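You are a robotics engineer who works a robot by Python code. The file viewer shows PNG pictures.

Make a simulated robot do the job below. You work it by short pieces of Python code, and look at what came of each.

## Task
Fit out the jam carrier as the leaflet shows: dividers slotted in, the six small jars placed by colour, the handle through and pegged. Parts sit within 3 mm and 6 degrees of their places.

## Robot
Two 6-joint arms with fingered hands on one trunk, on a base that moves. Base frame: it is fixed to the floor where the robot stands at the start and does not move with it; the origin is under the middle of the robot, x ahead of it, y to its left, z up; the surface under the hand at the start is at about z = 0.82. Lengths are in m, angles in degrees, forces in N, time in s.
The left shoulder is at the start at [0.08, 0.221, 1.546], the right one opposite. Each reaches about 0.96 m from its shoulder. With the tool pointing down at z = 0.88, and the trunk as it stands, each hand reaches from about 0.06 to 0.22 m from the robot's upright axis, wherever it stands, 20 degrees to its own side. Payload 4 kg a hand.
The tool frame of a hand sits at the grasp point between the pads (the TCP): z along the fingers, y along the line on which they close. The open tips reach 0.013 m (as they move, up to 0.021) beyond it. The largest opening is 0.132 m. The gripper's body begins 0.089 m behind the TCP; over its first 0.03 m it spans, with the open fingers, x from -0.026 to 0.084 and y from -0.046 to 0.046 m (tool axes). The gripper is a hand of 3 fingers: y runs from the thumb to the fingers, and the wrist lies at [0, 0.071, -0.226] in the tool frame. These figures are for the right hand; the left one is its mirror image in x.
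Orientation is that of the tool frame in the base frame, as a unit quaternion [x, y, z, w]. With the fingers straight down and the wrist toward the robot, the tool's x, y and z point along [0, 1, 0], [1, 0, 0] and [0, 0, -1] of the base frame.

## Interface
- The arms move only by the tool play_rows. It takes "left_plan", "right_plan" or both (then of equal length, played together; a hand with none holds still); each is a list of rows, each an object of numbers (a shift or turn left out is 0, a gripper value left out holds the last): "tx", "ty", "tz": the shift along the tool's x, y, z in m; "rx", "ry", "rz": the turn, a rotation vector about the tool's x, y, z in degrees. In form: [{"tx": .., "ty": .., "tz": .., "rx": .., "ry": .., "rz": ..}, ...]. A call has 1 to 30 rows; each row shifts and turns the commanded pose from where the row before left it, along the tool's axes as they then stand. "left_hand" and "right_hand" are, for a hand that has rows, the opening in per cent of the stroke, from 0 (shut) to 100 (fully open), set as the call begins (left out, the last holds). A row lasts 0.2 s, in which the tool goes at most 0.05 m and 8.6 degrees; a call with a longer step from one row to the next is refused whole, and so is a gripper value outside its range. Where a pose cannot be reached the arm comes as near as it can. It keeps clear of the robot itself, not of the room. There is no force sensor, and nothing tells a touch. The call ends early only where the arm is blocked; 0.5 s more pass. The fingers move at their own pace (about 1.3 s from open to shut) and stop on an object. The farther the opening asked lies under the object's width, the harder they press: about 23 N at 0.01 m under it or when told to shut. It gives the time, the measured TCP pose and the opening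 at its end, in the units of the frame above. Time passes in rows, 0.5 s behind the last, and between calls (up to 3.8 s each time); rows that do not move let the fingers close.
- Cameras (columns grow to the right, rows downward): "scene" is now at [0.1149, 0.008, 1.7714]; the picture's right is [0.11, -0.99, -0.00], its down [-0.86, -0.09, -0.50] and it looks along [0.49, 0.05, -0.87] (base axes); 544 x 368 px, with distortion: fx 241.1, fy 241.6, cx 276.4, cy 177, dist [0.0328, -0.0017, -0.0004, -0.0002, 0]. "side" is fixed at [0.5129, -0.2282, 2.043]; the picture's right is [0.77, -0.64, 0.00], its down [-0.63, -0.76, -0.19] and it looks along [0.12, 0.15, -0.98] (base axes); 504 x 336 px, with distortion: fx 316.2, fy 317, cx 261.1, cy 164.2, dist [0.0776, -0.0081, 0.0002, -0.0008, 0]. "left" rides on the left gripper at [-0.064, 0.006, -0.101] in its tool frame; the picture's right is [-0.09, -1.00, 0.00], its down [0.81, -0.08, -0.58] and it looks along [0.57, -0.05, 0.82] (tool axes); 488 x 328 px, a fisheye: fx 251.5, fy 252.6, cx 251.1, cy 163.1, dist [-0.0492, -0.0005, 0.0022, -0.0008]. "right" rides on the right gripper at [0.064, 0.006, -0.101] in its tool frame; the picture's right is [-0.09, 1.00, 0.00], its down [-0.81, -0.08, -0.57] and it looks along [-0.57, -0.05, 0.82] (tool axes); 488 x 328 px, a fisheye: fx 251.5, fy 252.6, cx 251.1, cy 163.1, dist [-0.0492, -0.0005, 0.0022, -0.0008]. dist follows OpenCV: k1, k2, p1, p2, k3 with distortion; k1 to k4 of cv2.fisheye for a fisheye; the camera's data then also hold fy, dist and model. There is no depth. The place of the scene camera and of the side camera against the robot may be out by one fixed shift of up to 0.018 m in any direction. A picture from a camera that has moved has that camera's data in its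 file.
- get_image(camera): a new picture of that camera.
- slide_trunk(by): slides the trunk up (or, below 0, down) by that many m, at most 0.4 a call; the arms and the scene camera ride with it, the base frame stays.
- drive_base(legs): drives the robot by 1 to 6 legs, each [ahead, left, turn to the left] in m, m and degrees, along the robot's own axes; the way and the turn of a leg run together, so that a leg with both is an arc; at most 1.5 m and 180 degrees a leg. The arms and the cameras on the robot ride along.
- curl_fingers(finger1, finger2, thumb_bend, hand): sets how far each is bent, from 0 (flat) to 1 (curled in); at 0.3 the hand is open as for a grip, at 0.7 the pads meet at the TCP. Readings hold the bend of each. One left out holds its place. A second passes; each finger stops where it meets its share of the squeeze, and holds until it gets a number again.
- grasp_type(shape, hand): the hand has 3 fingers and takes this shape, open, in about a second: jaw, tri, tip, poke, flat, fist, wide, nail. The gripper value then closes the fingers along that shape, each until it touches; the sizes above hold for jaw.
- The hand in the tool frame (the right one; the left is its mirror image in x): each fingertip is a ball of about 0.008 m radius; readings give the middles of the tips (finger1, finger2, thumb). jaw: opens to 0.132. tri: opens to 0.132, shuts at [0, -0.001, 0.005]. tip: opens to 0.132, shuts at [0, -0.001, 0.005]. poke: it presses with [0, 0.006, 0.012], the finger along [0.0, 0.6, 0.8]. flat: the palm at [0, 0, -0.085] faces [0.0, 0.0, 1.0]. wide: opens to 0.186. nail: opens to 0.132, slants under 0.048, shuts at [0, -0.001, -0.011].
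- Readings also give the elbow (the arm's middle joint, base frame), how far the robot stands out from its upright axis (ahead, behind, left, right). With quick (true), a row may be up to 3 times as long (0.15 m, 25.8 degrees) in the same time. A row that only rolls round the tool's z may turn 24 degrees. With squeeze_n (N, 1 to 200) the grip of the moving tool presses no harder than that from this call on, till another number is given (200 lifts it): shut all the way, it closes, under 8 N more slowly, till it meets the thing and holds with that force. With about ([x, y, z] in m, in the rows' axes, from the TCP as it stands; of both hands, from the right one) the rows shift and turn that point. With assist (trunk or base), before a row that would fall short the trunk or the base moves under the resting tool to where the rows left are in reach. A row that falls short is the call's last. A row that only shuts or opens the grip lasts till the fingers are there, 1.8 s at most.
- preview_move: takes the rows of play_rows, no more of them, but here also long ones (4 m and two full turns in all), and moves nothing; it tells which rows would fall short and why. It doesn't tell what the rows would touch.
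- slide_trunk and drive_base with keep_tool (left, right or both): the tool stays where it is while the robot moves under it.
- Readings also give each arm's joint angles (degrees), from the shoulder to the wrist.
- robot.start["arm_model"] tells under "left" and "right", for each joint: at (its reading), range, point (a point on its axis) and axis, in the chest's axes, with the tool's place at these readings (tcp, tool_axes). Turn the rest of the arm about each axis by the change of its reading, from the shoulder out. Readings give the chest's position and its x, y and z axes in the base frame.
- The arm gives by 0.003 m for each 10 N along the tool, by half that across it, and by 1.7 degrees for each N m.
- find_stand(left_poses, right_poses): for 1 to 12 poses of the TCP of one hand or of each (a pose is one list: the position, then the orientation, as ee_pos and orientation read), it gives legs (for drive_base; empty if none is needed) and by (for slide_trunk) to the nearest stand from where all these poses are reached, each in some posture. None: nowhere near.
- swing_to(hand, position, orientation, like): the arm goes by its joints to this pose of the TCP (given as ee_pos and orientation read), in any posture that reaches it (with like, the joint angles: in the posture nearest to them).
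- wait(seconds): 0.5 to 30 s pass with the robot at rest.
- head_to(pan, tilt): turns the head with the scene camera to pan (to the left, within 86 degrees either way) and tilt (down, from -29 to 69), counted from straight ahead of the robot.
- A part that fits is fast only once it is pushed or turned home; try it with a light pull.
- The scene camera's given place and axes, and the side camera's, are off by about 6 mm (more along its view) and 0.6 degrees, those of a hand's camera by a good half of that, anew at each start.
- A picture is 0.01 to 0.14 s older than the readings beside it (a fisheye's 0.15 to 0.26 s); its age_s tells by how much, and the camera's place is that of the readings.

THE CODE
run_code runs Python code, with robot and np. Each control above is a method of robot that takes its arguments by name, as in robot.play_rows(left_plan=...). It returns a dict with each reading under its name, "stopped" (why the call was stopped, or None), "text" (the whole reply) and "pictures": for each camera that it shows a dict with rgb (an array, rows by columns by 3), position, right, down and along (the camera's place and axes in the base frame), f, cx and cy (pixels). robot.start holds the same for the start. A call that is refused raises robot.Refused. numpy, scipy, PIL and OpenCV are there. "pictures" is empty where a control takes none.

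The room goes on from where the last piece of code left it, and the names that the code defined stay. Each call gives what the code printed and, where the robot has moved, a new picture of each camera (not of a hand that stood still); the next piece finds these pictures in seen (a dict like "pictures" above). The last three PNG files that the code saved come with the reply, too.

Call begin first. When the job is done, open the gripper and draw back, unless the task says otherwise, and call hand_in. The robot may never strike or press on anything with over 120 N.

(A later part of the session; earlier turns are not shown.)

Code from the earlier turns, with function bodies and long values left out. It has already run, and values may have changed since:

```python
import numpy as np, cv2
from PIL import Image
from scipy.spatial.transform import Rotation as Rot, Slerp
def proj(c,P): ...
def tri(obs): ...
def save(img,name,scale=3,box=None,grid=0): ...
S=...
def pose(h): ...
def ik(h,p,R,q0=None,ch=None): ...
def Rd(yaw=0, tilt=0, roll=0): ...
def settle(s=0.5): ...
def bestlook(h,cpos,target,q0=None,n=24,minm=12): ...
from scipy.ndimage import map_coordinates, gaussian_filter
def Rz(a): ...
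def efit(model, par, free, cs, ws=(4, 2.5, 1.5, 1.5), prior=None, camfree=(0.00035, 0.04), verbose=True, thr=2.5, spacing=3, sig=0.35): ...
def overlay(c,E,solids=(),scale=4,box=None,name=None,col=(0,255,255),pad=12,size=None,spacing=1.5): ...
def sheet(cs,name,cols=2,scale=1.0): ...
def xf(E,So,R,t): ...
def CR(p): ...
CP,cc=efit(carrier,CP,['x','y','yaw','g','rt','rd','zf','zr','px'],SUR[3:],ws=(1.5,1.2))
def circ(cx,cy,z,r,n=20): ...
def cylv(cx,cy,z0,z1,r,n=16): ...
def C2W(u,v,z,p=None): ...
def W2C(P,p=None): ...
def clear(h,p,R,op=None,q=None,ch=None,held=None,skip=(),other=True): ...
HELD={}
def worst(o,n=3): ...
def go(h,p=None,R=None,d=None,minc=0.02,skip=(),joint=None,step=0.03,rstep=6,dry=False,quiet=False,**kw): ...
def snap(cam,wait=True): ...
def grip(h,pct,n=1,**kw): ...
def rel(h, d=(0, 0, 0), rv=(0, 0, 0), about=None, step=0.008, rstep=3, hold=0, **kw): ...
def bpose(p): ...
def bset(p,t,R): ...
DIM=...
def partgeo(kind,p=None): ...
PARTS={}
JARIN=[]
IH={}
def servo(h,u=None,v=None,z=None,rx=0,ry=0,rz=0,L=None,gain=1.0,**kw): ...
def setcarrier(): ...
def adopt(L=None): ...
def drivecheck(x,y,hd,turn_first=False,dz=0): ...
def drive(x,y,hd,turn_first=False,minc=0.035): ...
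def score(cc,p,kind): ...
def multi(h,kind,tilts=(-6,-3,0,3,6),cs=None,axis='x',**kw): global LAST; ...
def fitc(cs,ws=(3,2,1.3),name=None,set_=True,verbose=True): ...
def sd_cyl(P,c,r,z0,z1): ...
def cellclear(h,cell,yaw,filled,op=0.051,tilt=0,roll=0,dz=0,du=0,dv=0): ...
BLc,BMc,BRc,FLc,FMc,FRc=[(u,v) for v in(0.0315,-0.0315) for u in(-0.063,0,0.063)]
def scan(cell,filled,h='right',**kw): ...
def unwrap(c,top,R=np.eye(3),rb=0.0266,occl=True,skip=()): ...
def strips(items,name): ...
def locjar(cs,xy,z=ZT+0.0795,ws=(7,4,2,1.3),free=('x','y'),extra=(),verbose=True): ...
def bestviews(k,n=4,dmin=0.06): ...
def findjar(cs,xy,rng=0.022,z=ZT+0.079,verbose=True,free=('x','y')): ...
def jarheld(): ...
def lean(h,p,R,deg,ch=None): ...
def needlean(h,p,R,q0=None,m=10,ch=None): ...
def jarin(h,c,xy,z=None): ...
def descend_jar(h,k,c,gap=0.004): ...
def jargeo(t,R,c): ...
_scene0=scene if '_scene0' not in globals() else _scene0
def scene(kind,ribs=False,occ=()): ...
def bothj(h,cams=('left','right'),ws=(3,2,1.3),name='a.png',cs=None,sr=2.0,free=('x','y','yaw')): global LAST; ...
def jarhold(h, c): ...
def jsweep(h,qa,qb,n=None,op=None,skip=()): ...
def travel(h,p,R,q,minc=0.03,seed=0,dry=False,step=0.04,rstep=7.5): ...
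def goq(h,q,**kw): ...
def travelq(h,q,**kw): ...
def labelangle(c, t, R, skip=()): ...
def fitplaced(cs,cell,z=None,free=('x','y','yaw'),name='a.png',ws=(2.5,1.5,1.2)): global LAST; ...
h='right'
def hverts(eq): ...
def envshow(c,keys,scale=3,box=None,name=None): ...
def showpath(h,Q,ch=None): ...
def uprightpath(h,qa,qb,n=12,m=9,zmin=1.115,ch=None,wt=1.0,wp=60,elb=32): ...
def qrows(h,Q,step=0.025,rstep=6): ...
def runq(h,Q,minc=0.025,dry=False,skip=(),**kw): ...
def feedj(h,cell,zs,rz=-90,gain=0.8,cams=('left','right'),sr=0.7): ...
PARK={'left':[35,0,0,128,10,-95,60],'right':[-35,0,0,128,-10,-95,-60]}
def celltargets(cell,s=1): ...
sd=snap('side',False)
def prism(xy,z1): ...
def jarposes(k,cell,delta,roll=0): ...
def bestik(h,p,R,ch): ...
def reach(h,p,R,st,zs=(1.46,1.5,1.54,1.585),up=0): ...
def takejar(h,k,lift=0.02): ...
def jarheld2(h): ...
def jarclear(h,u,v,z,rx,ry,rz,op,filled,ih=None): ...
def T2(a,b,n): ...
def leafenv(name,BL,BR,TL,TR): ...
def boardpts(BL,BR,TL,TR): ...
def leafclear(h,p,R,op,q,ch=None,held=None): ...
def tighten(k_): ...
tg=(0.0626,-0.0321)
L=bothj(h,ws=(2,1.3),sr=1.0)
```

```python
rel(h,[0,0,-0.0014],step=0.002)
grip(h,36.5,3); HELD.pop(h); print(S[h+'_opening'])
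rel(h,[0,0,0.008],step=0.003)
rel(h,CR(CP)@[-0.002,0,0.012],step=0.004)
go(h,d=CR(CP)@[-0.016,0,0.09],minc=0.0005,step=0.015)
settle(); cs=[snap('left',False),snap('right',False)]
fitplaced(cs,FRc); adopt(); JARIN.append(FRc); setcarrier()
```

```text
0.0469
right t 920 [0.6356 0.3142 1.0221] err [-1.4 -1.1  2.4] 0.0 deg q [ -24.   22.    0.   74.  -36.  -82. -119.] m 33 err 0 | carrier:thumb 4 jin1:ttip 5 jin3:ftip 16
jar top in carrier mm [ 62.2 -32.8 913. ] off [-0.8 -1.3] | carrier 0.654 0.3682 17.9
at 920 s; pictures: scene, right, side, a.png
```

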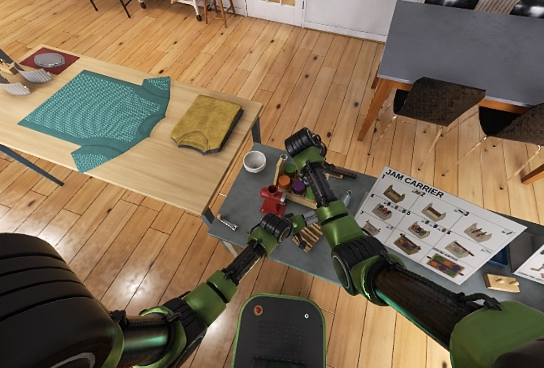

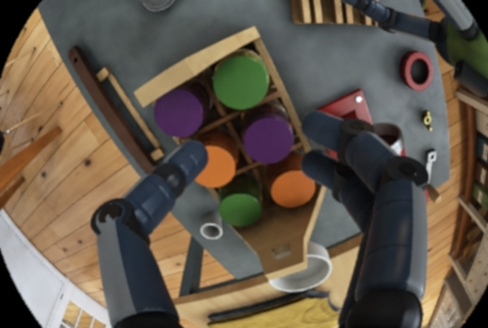

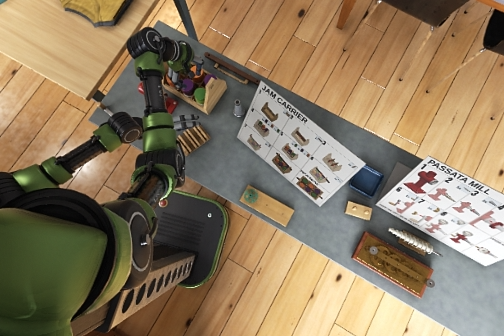

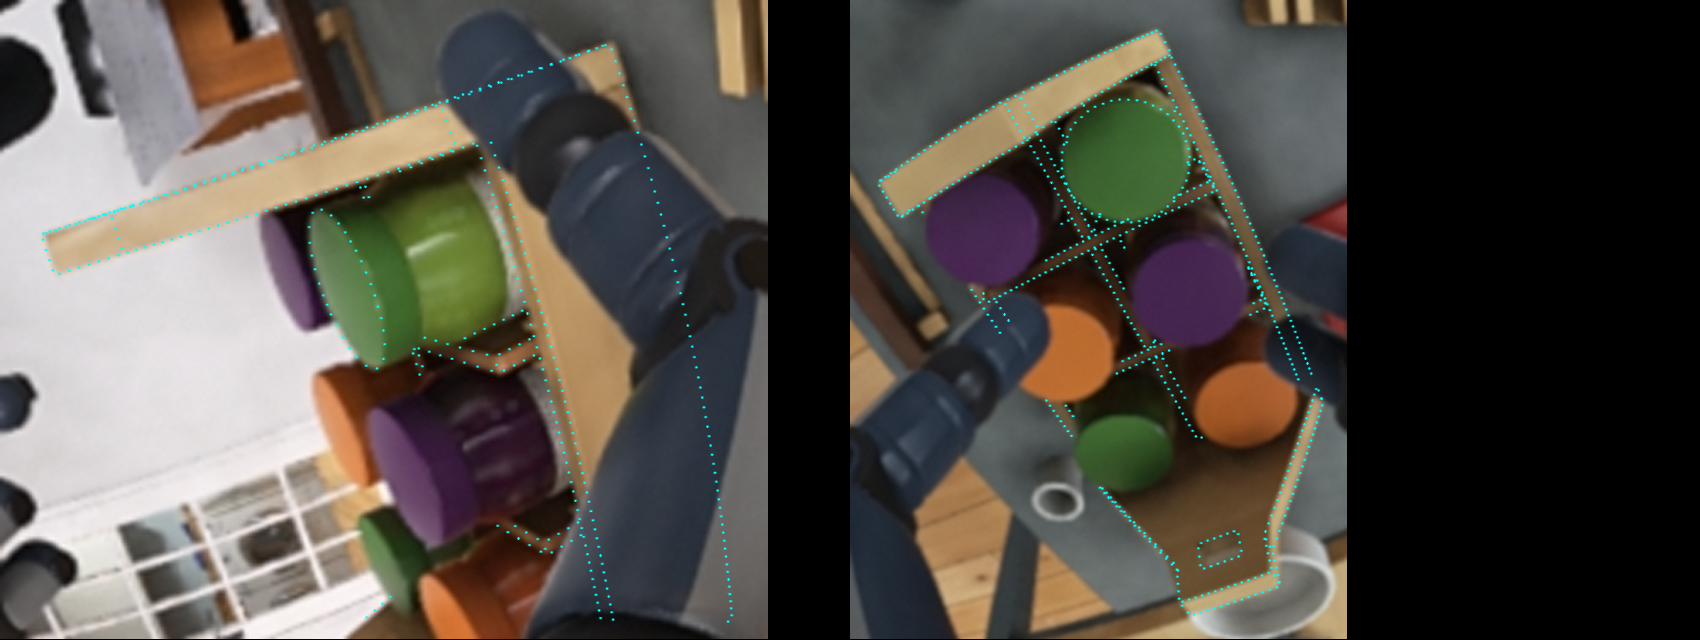

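```python
go(h,d=[0,0,0.08],minc=0.005); travelq('left',PARK['left']); grip(h,100)
HV=[]
for cp,tg in ((C2W(0,0,1.19),C2W(0,0.0,0.88)),(C2W(0.03,0.15,1.14),C2W(0.07,0.14,0.85)),(C2W(0.17,0.10,1.13),C2W(0.10,0.14,0.85))):
    b=bestlook(h,cp,tg)
    if b is None: print('none'); continue
    print(b[0],b[2].round(0),worst(clear(h,b[0],b[1],None,b[2])))
    try: travel(h,*b,minc=0.03); HV.append(snap(h))
    except RuntimeError as e: print(e)
for c,n in zip(HV,'abc'): save(c,n+'.png',3)
```

```text
right t 921 [0.6387 0.3137 1.1   ] err [ 3.1 -0.6 -2.2] 0.0 deg q [ -24.   23.    0.   86.  -35.  -93. -127.] m 22 err 0 | carrier:ttip 26 mill:ftip 40 other:arm/arm 72
left t 928 [0.1865 0.7344 1.2253] err [-2.1 -0.4  0.9] 0.1 deg q [ 35.   0.   0. 128.  10. -95.  60.] m 19 err 0 | mill:ttip 36 other:ftip/finger 51 carrier:ttip 101
[0.6571 0.3637 1.0704] [ -33.   34.    0.   55.  -47.  -74. -154.] carrier:ftip 67 mill:ftip 72 jin0:ttip 143
right t 931 [0.6559 0.3655 1.0713] err [-1.2  1.8  0.9] 0.1 deg q [ -33.   34.    0.   55.  -47.  -74. -154.] m 18 err 0 | carrier:ftip 67 mill:ftip 67 jin0:ttip 143
[0.8095 0.3739 1.0209] [  -1.   45.    0.   31. -137.   77. -141.] carrier:thumb 67 jin0:ttip 88 jin1:ttip 88
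right t 937 [0.8123 0.3733 1.0218] err [ 2.8 -0.6  0.9] 0.2 deg q [  -1.   45.    0.   31. -137.   77. -141.] m 17 err 0 | carrier:thumb 67 mill:ftip 72 jin0:ttip 88
[0.8115 0.2738 1.0164] [  12.   21.    0.   60. -116.   77. -151.] leaflet:arm 4 carrier:thumb 40 cone:finger 89
right t 939 [0.8109 0.2752 1.0169] err [-0.6  1.4  0.5] 0.4 deg q [  12.   21.    0.   60. -116.   77. -151.] m 21 err 0 | leaflet:arm 4 carrier:thumb 40 jin0:ttip 85
at 940 s; pictures: scene, right, left, side, a.png, b.png, c.png
```

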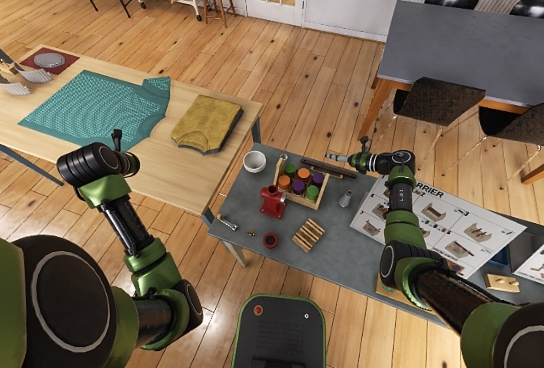

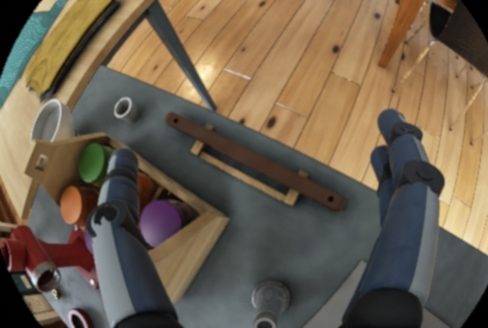

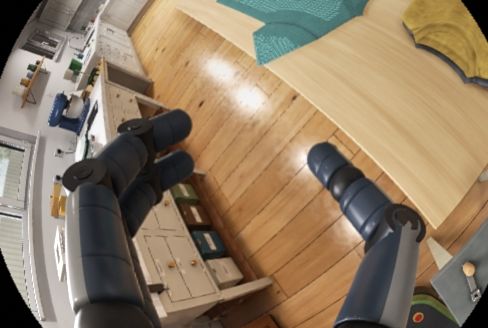

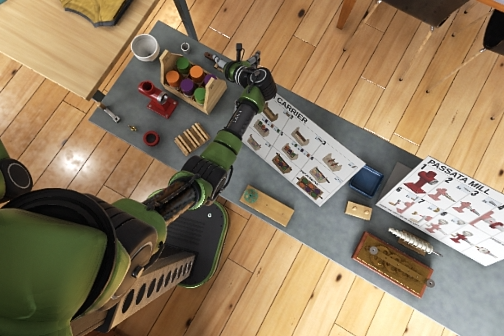

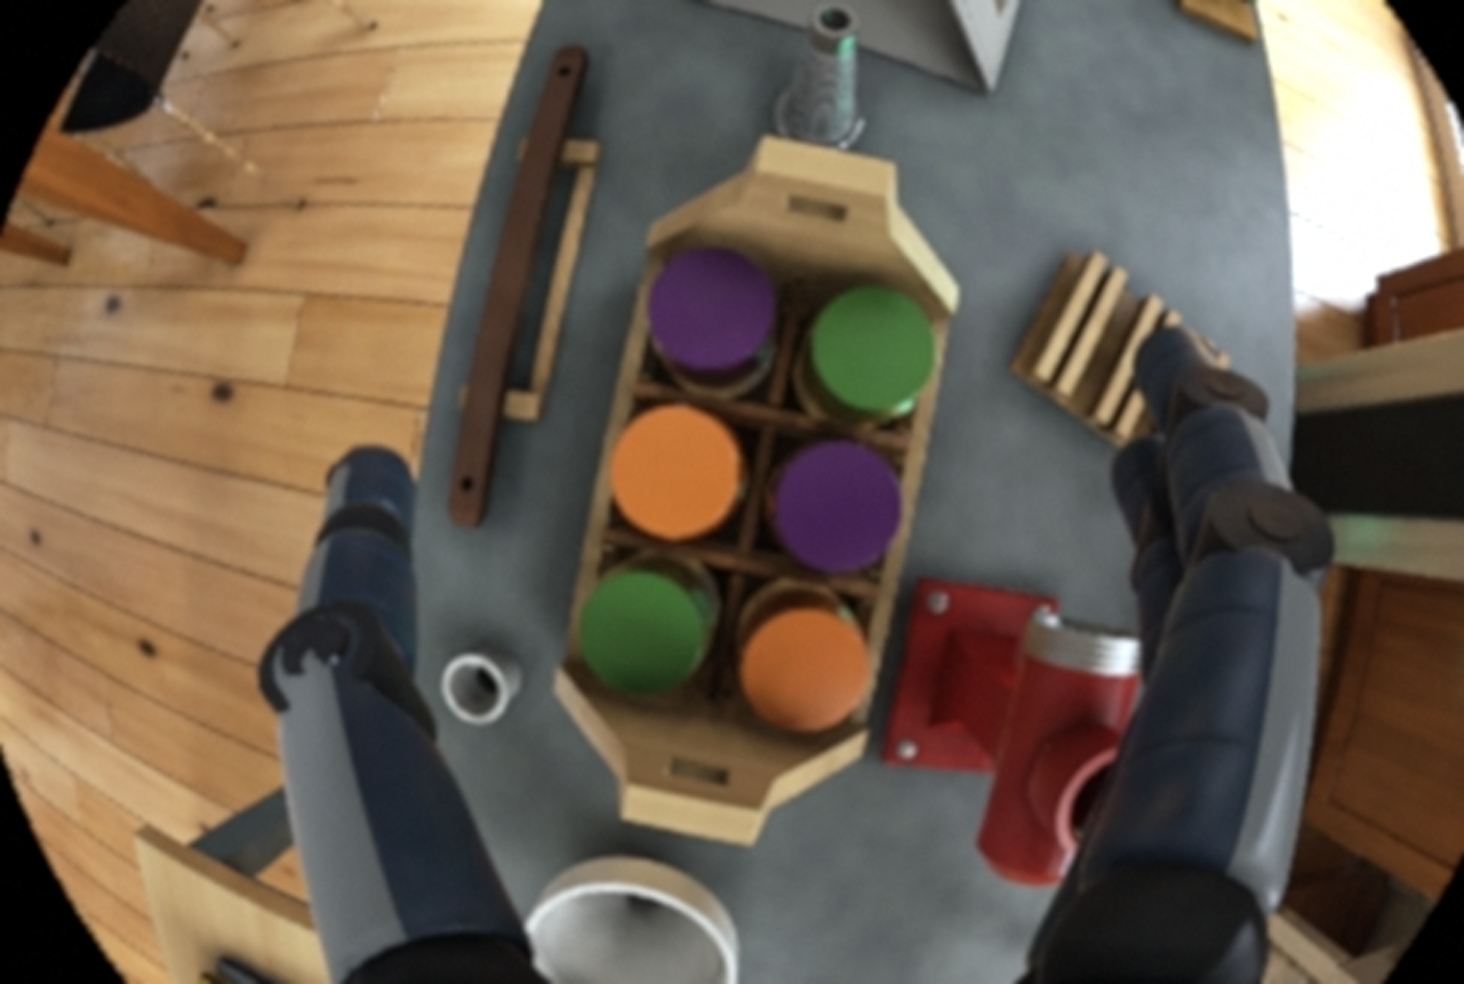

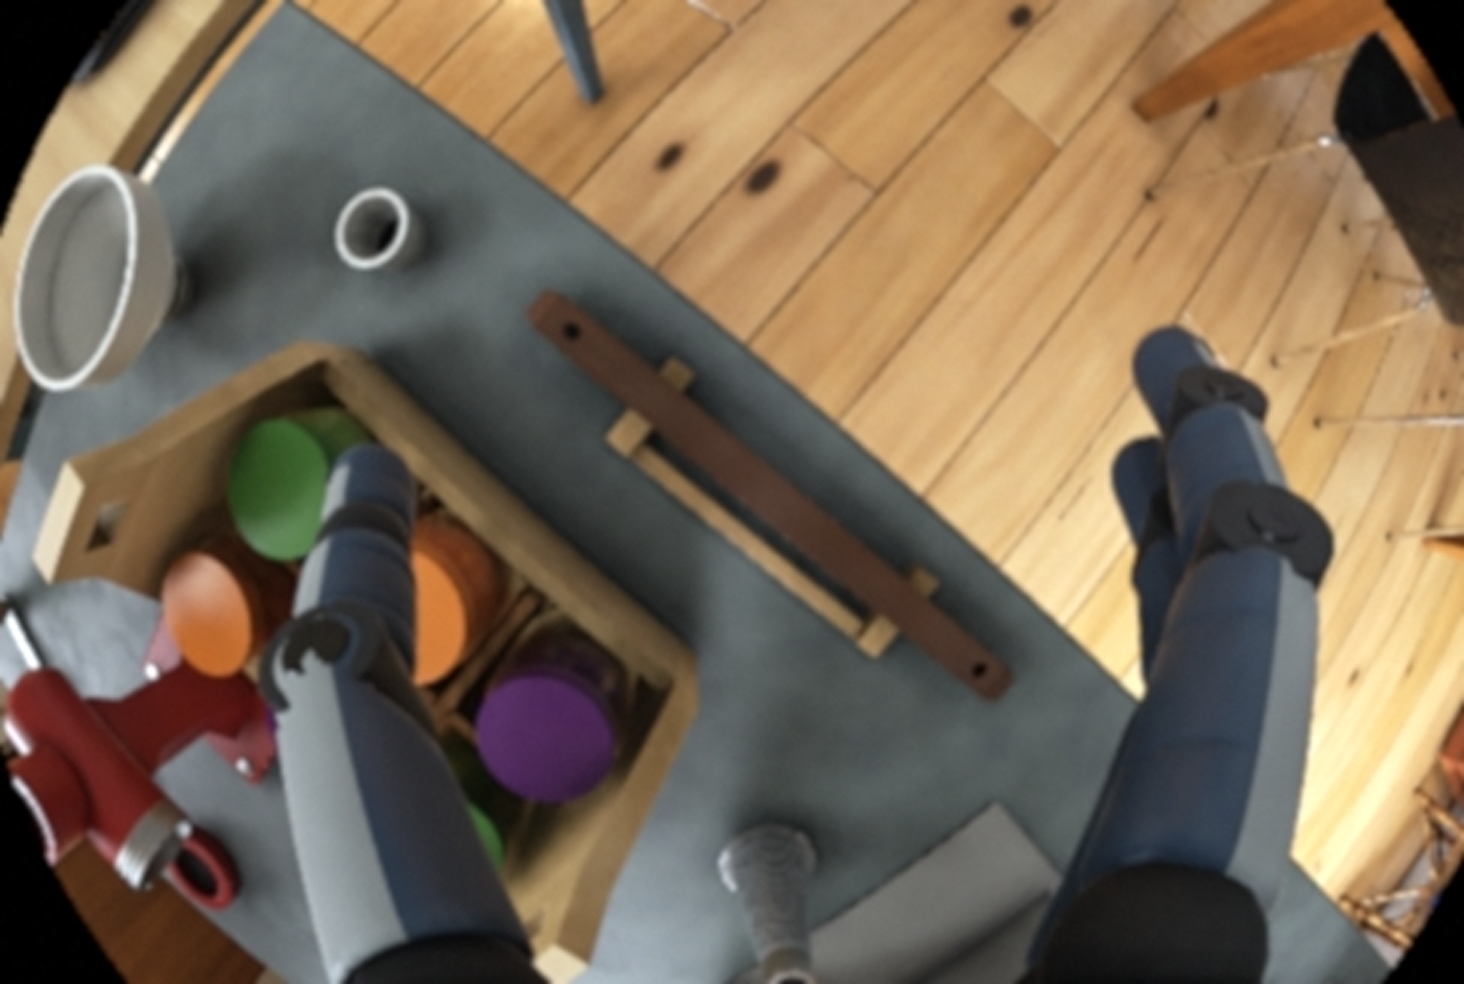

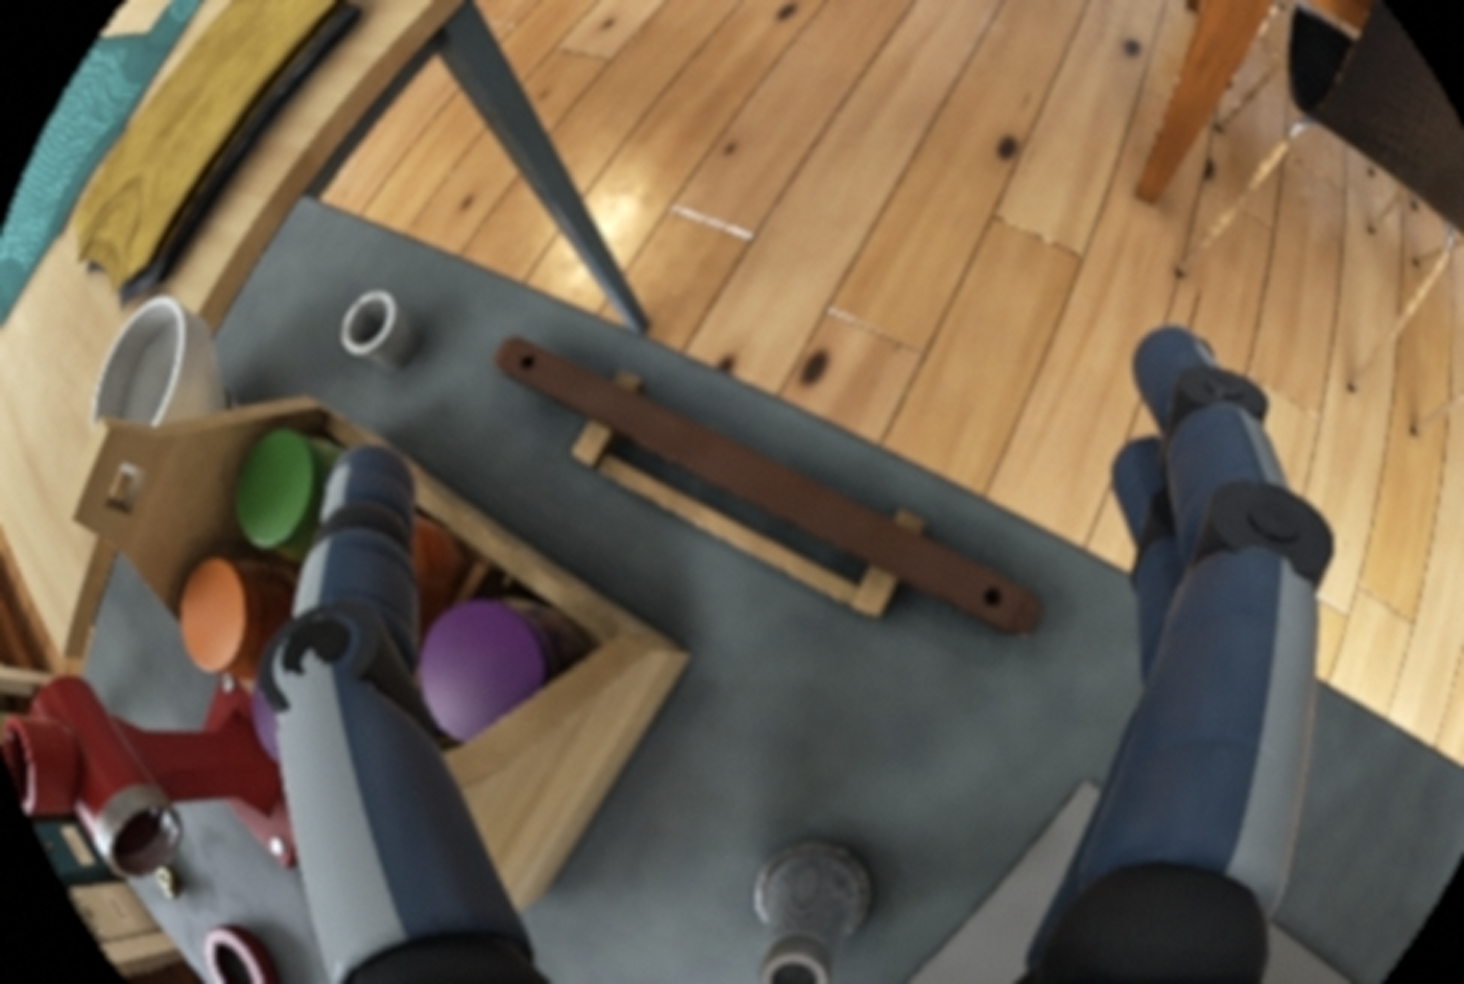

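```python
print(worst(leafclear(h,*pose(h),0.13,np.array(S[h+'_joint angles'],float))))
go(h,d=[-0.015,0.07,0.06],minc=0.0)
_travel0=travel if '_travel0' not in globals() else _travel0
def travel(h,p,R,q,minc=0.03,endc=0.02,**kw):
    q1,e=ik(h,p,R,q); o=clear(h,p,R,None,q1,None,HELD.get(h))
    if min(v[0] for v in o.values())<endc: raise RuntimeError('goal too close: '+worst(o))
    return _travel0(h,p,R,q,minc=minc,**kw)
travelq(h,[0,-3,0,133,-20,-85,-110.])
travelq(h,PARK['right'])
sd2=snap('side')
A=np.asarray(sd['rgb']).astype(float);B=np.asarray(sd2['rgb']).astype(float)
d=np.abs(gaussian_filter(A,(.7,.7,0))-gaussian_filter(B,(.7,.7,0))).max(2)
sheet([save(sd2,None,3,(90,10,400,250)),save(np.repeat(np.clip(d*4,0,255).astype(np.uint8)[...,None],3,2),None,3,(90,10,400,250))],'a.png')
```

```text
jam:wr 13 pas:fore 489
right t 941 [0.7947 0.3458 1.0764] err [ 1.3  1.2 -1.7] 0.2 deg q [   4.   22.    0.   69. -118.   74. -139.] m 21 err 0 | leaflet:arm 7 carrier:thumb 39 cone:finger 86
right t 947 [0.6735 0.1549 1.2134] err [ 1.1 -1.5  2. ] 0.3 deg q [   0.   -3.    0.  133.  -20.  -85. -110.] m 0 err 0 | carrier:ttip 82 leaflet:arm 84 cone:ftip 130
right t 953 [ 0.8021 -0.1439  1.2254] err [-0.9 -0.3 -0.5] 0.2 deg q [ 35.  -0.   0. 128.  10. -95.  60.] m 14 err 0 | leaflet:ttip 81 mill:ftip 205 carrier:ftip 210
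at 954 s; pictures: scene, right, side, a.png
```

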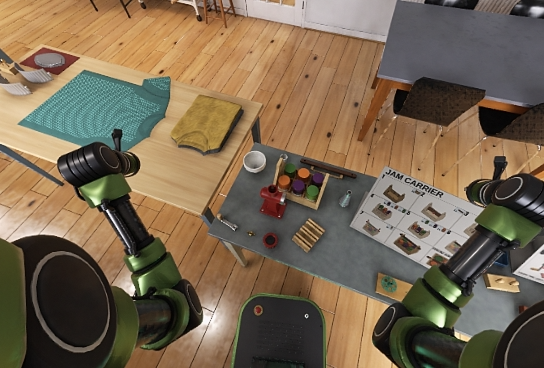

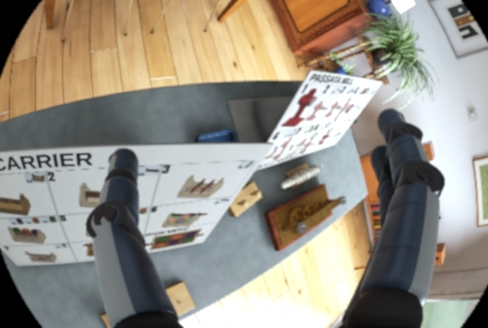

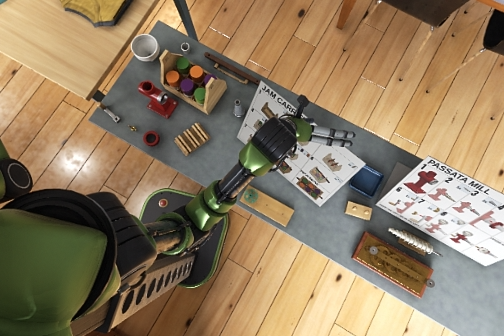

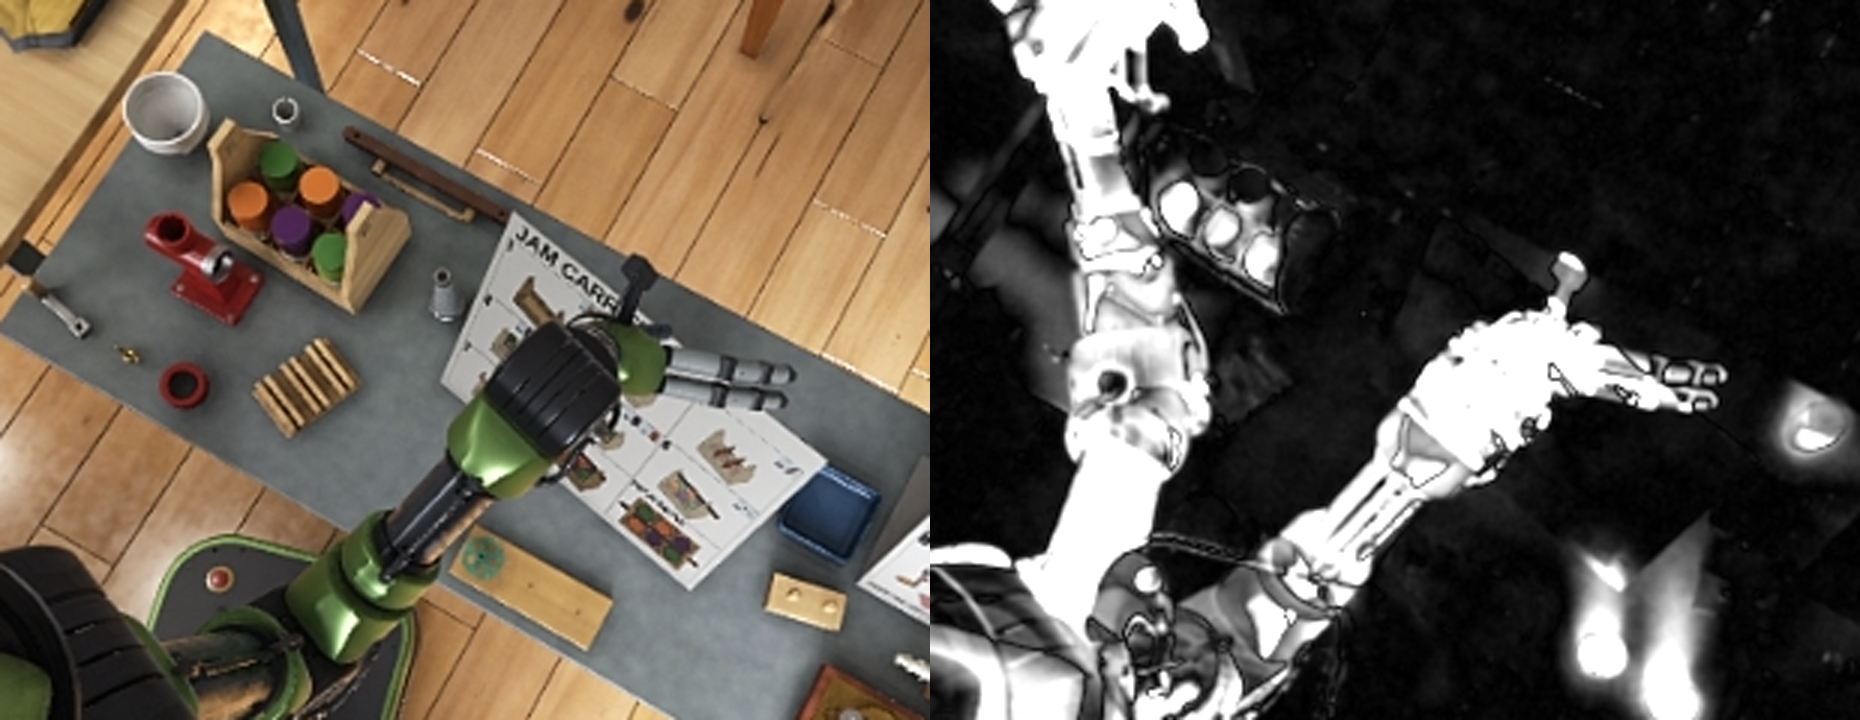

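```python
CELLS=dict(BL=BLc,BM=BMc,BR=BRc,FL=FLc,FM=FMc,FR=FRc)
def alljars(cs,name=None,extra=None,ws=(2.5,1.5,1.2)):
    keep=list(JARIN); JARIN.clear()
    try:
        base=_scene0(None); p=dict(CP,zj=0.913)
        for n,c_ in CELLS.items(): p['u'+n],p['v'+n]=c_
        def m(p,c=None):
            E,So=base(p)
            for n in CELLS:
                t=C2W(p['u'+n],p['v'+n],0,p); E=E+circ(t[0],t[1],p['zj'],0.0245,16); So=So+[cylv(t[0],t[1],p['zj']-0.012,p['zj'],0.0242),cylv(t[0],t[1],0.835,p['zj']-0.022,0.0262)]
            if extra: e,s=extra(p); So=So+s
            return E,So
        p,cc=efit(m,p,['x','y','yaw','zj']+[a+n for n in CELLS for a in 'uv'],cs,ws=ws,verbose=False)
        print('carrier',round(p['x'],4),round(p['y'],4),round(p['yaw'],2),'lid z',round(p['zj'],4),{n:(round((p['u'+n]-c_[0])*1000,1),round((p['v'+n]-c_[1])*1000,1)) for n,c_ in CELLS.items()})
        if name: sheet([overlay(c,*m(p),size=(850,640),spacing=3) for c in cc],name,2)
    finally: JARIN.extend(keep)
    return p,cc
p,cc=alljars(HV,'b.png'); CP.update(x=p['x'],y=p['y'],yaw=p['yaw']); setcarrier()
def handle_local(D):
    l,w_,t,ch,hx,hr=[D[k_] for k_ in('l','w','t','ch','hx','hr')]; A=np.array; cw=D.get('cw',ch)
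    poly=[(-l+ch,-w_),(l-ch,-w_),(l,-w_+cw),(l,w_-cw),(l-ch,w_),(-l+ch,w_),(-l,w_-cw),(-l,-w_+cw)]; E=[]
    for i,a in enumerate(poly):
        b=poly[(i+1)%8]
        for z in(0,-t): E.append((A([*a,z]),A([*b,z])))
    for s in(-1,1): E+=circ(s*hx,0,0,hr,6)
    return E,[A([[*a,z] for a in poly for z in(0,-t)])]
DIM['handle']=dict(l=0.128,w=0.009,t=0.014,ch=0.004,hx=0.1126,hr=0.003,cw=0.004); PARTS['handle']=handle_local
def hm(p,c=None): t,R=bpose(p); return xf(*partgeo('handle',p),R,t)
p=bset({'D_'+k_:v for k_,v in DIM['handle'].items()},np.array([0.817,0.3316,0.847]),Rz(20.6-90))
p,cc=efit(hm,p,['bx','by','bz','yawb','D_l','D_w','D_t','D_hx'],HV,ws=(3,2,1.3),spacing=2)
HP=p
Image.fromarray(np.vstack([np.hstack([overlay(c,*hm(p),box=[int(v) for v in np.r_[uv-22,uv+22]],size=(400,400),spacing=2) for c in cc for uv in [proj(c,bpose(p)[0]+bpose(p)[1]@[s*0.115,0,0])]]) for s in(-1,1)])).save('a.png')
```

```text
carrier 0.6548 0.3693 17.95 lid z 0.9134 {'BL': (-0.1, 0.6), 'BM': (0.4, 0.0), 'BR': (1.7, -0.0), 'FL': (-0.6, -0.9), 'FM': (0.2, -0.0), 'FR': (-0.6, -1.5)}
n 799 med px 0.22 bx=0.8176(0.0004) by=0.3315(0.0005) bz=0.8472(0.0013) yawb=20.21(0.06) D_l=0.1315(0.0007) D_w=0.0090(0.0001) D_t=0.0123(0.0008) D_hx=0.1126(31.6228)
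at 954 s; pictures: b.png, a.png
```

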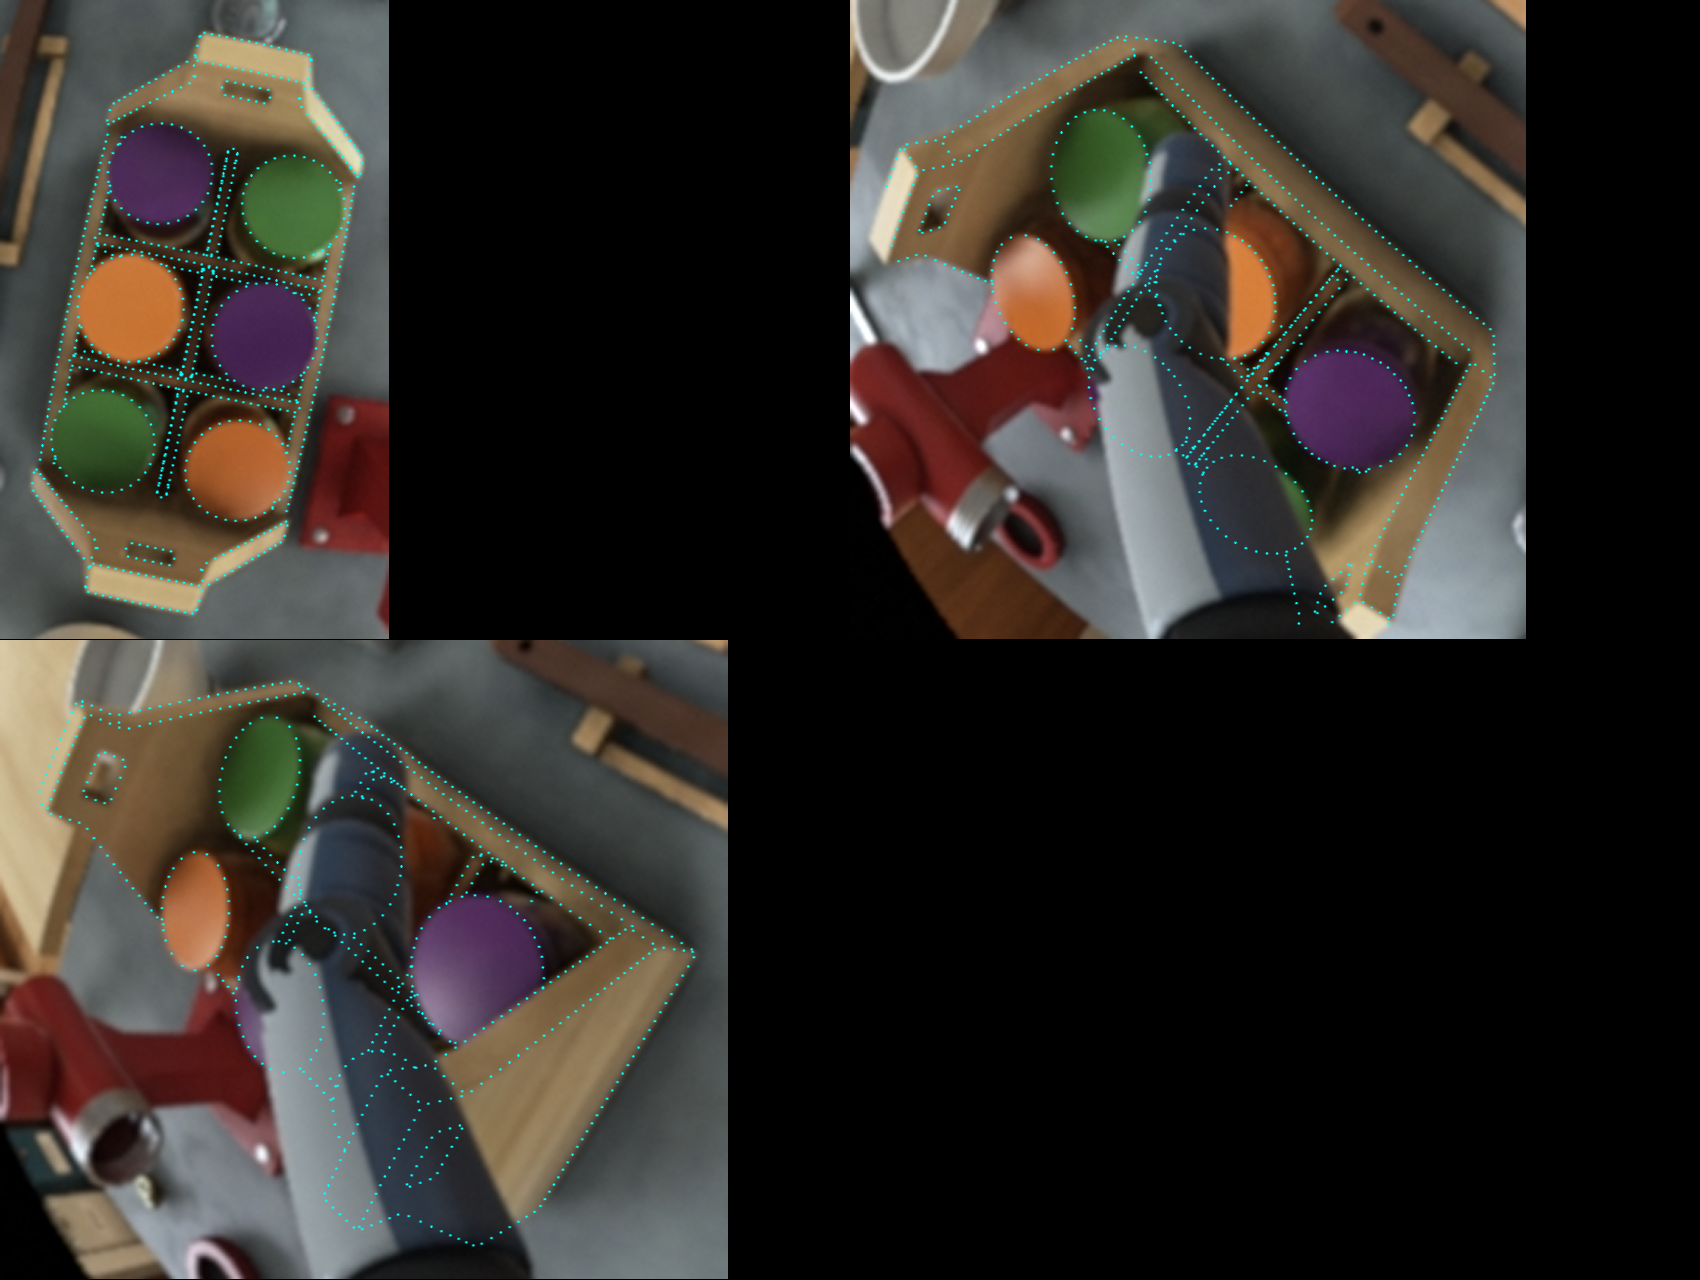

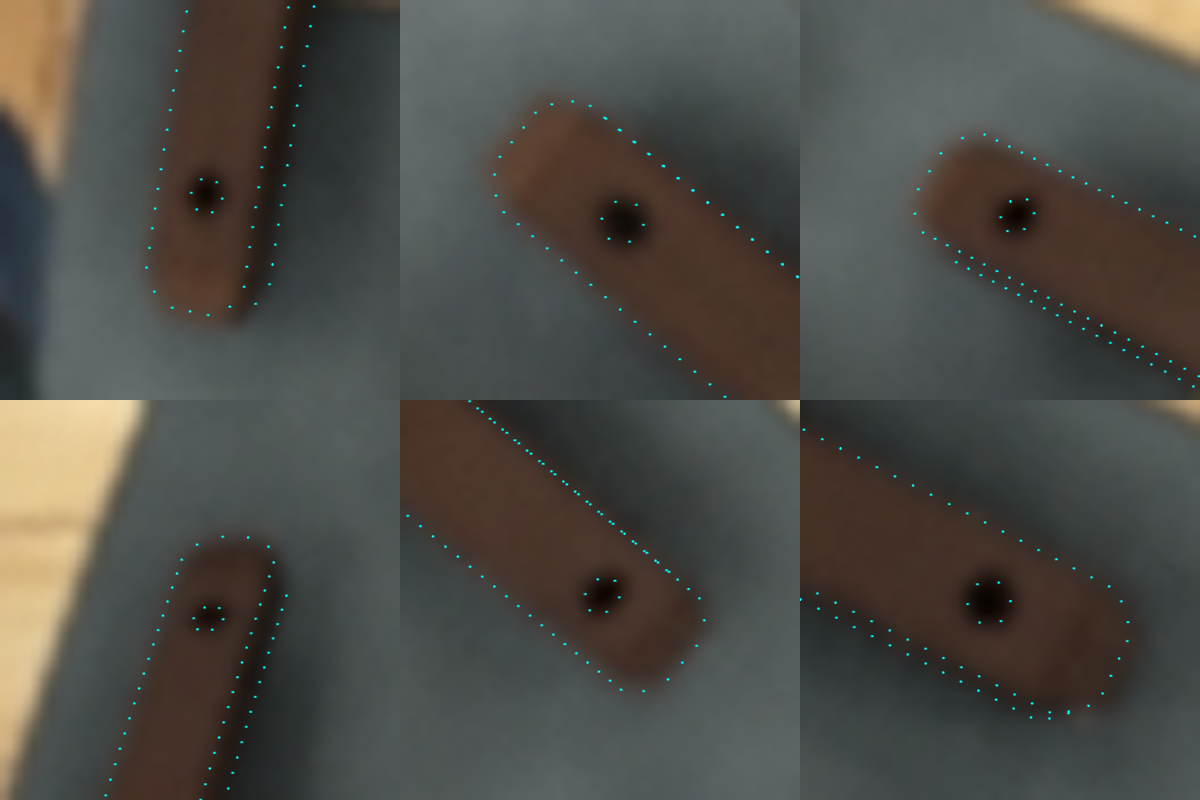

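```python
def handle_local(D):
    l,w_,t,ch,hx,hr,cw=[D[k_] for k_ in('l','w','t','ch','hx','hr','cw')]; A=np.array; E=[]; V=[]
    sec=lambda x,d:[A([x,y*(w_-d),-t/2+z*(t/2-d)]) for y,z in((-1,-1),(1,-1),(1,1),(-1,1))]
    R_=[sec(-l,cw),sec(-l+ch,0),sec(l-ch,0),sec(l,cw)]
    for a,b in zip(R_[:-1],R_[1:]): E+=list(zip(a,b))
    for r in(R_[0],R_[3]): E+=[(r[i],r[(i+1)%4]) for i in range(4)]
    for s in(-1,1): E+=circ(s*hx,0,0,hr,4)
    return E,[np.vstack(R_)]
PARTS['handle']=handle_local; DIM['handle'].update(l=0.1335,ch=0.007,cw=0.0025,t=0.014,hr=0.0032)
p=dict(HP); p.update({'D_'+k_:v for k_,v in DIM['handle'].items()})
p,cc=efit(hm,p,['bx','by','bz','yawb','D_l','D_w','D_t','D_cw','D_ch'],HV,ws=(2,1.3),spacing=1.5,prior={'D_cw':(0.0025,0.001),'D_ch':(0.007,0.002),'D_t':(0.014,0.0005)})
HP=p
Image.fromarray(np.vstack([np.hstack([overlay(c,*hm(p),box=[int(v) for v in np.r_[uv-16,uv+16]],size=(400,400),spacing=1.2) for c in cc for uv in [proj(c,bpose(p)[0]+bpose(p)[1]@[s*0.12,0,0])]]) for s in(-1,1)])).save('a.png')
def blob(c,P,r=4):
    uv=proj(c,P); x0,y0=uv.round().astype(int); a=np.asarray(c['rgb']).astype(float).mean(2)[y0-r:y0+r+1,x0-r:x0+r+1]; Y,X=np.mgrid[-r:r+1,-r:r+1]
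    w_=np.clip(np.median(a)*0.8-a,0,None)*(X**2+Y**2<=r*r); return np.array([x0+(w_*X).sum()/w_.sum(),y0+(w_*Y).sum()/w_.sum()])
t,R=bpose(p)
for s in(-1,1):
    P,r=tri([(c,blob(c,t+R@[s*0.1126,0,0])) for c in cc]); print((R.T@(P-t)*1000).round(1),np.round(r,2))
XG=-0.102
def toolfor(t,R,roll,xg=None):
    # left tool pose for the bar at (t,R): fingers toward the robot, tips leaning toward the bar's +x
    Rl=Rd(270,0,roll); g=np.array([XG if xg is None else xg,0,-0.007]); Rt=R@Rl
    return t+R@g-Rt@[0,-0.0005,0.0045],Rt
print(toolfor(t,R,12)[1][:,2],toolfor(t,R,-12)[1][:,2],R[:,0],W2C(t))
```

```text
n 1077 med px 0.22 bx=0.8177(0.0003) by=0.3315(0.0004) bz=0.8471(0.0008) yawb=20.22(0.05) D_l=0.1333(0.0006) D_w=0.0089(0.0001) D_t=0.0135(0.0004) D_cw=0.0030(0.0008) D_ch=0.0074(0.0015)
[-112.4   -0.1    0.4] [0.05 0.14 0.13]
[112.7  -0.    0.1] [0.33 0.21 0.24]
[ 0.0719 -0.1951 -0.9781] [-0.0719  0.1951 -0.9781] [ 0.3456 -0.9384  0.    ] [0.0861 0.1434 0.8471]
at 954 s; pictures: a.png
```

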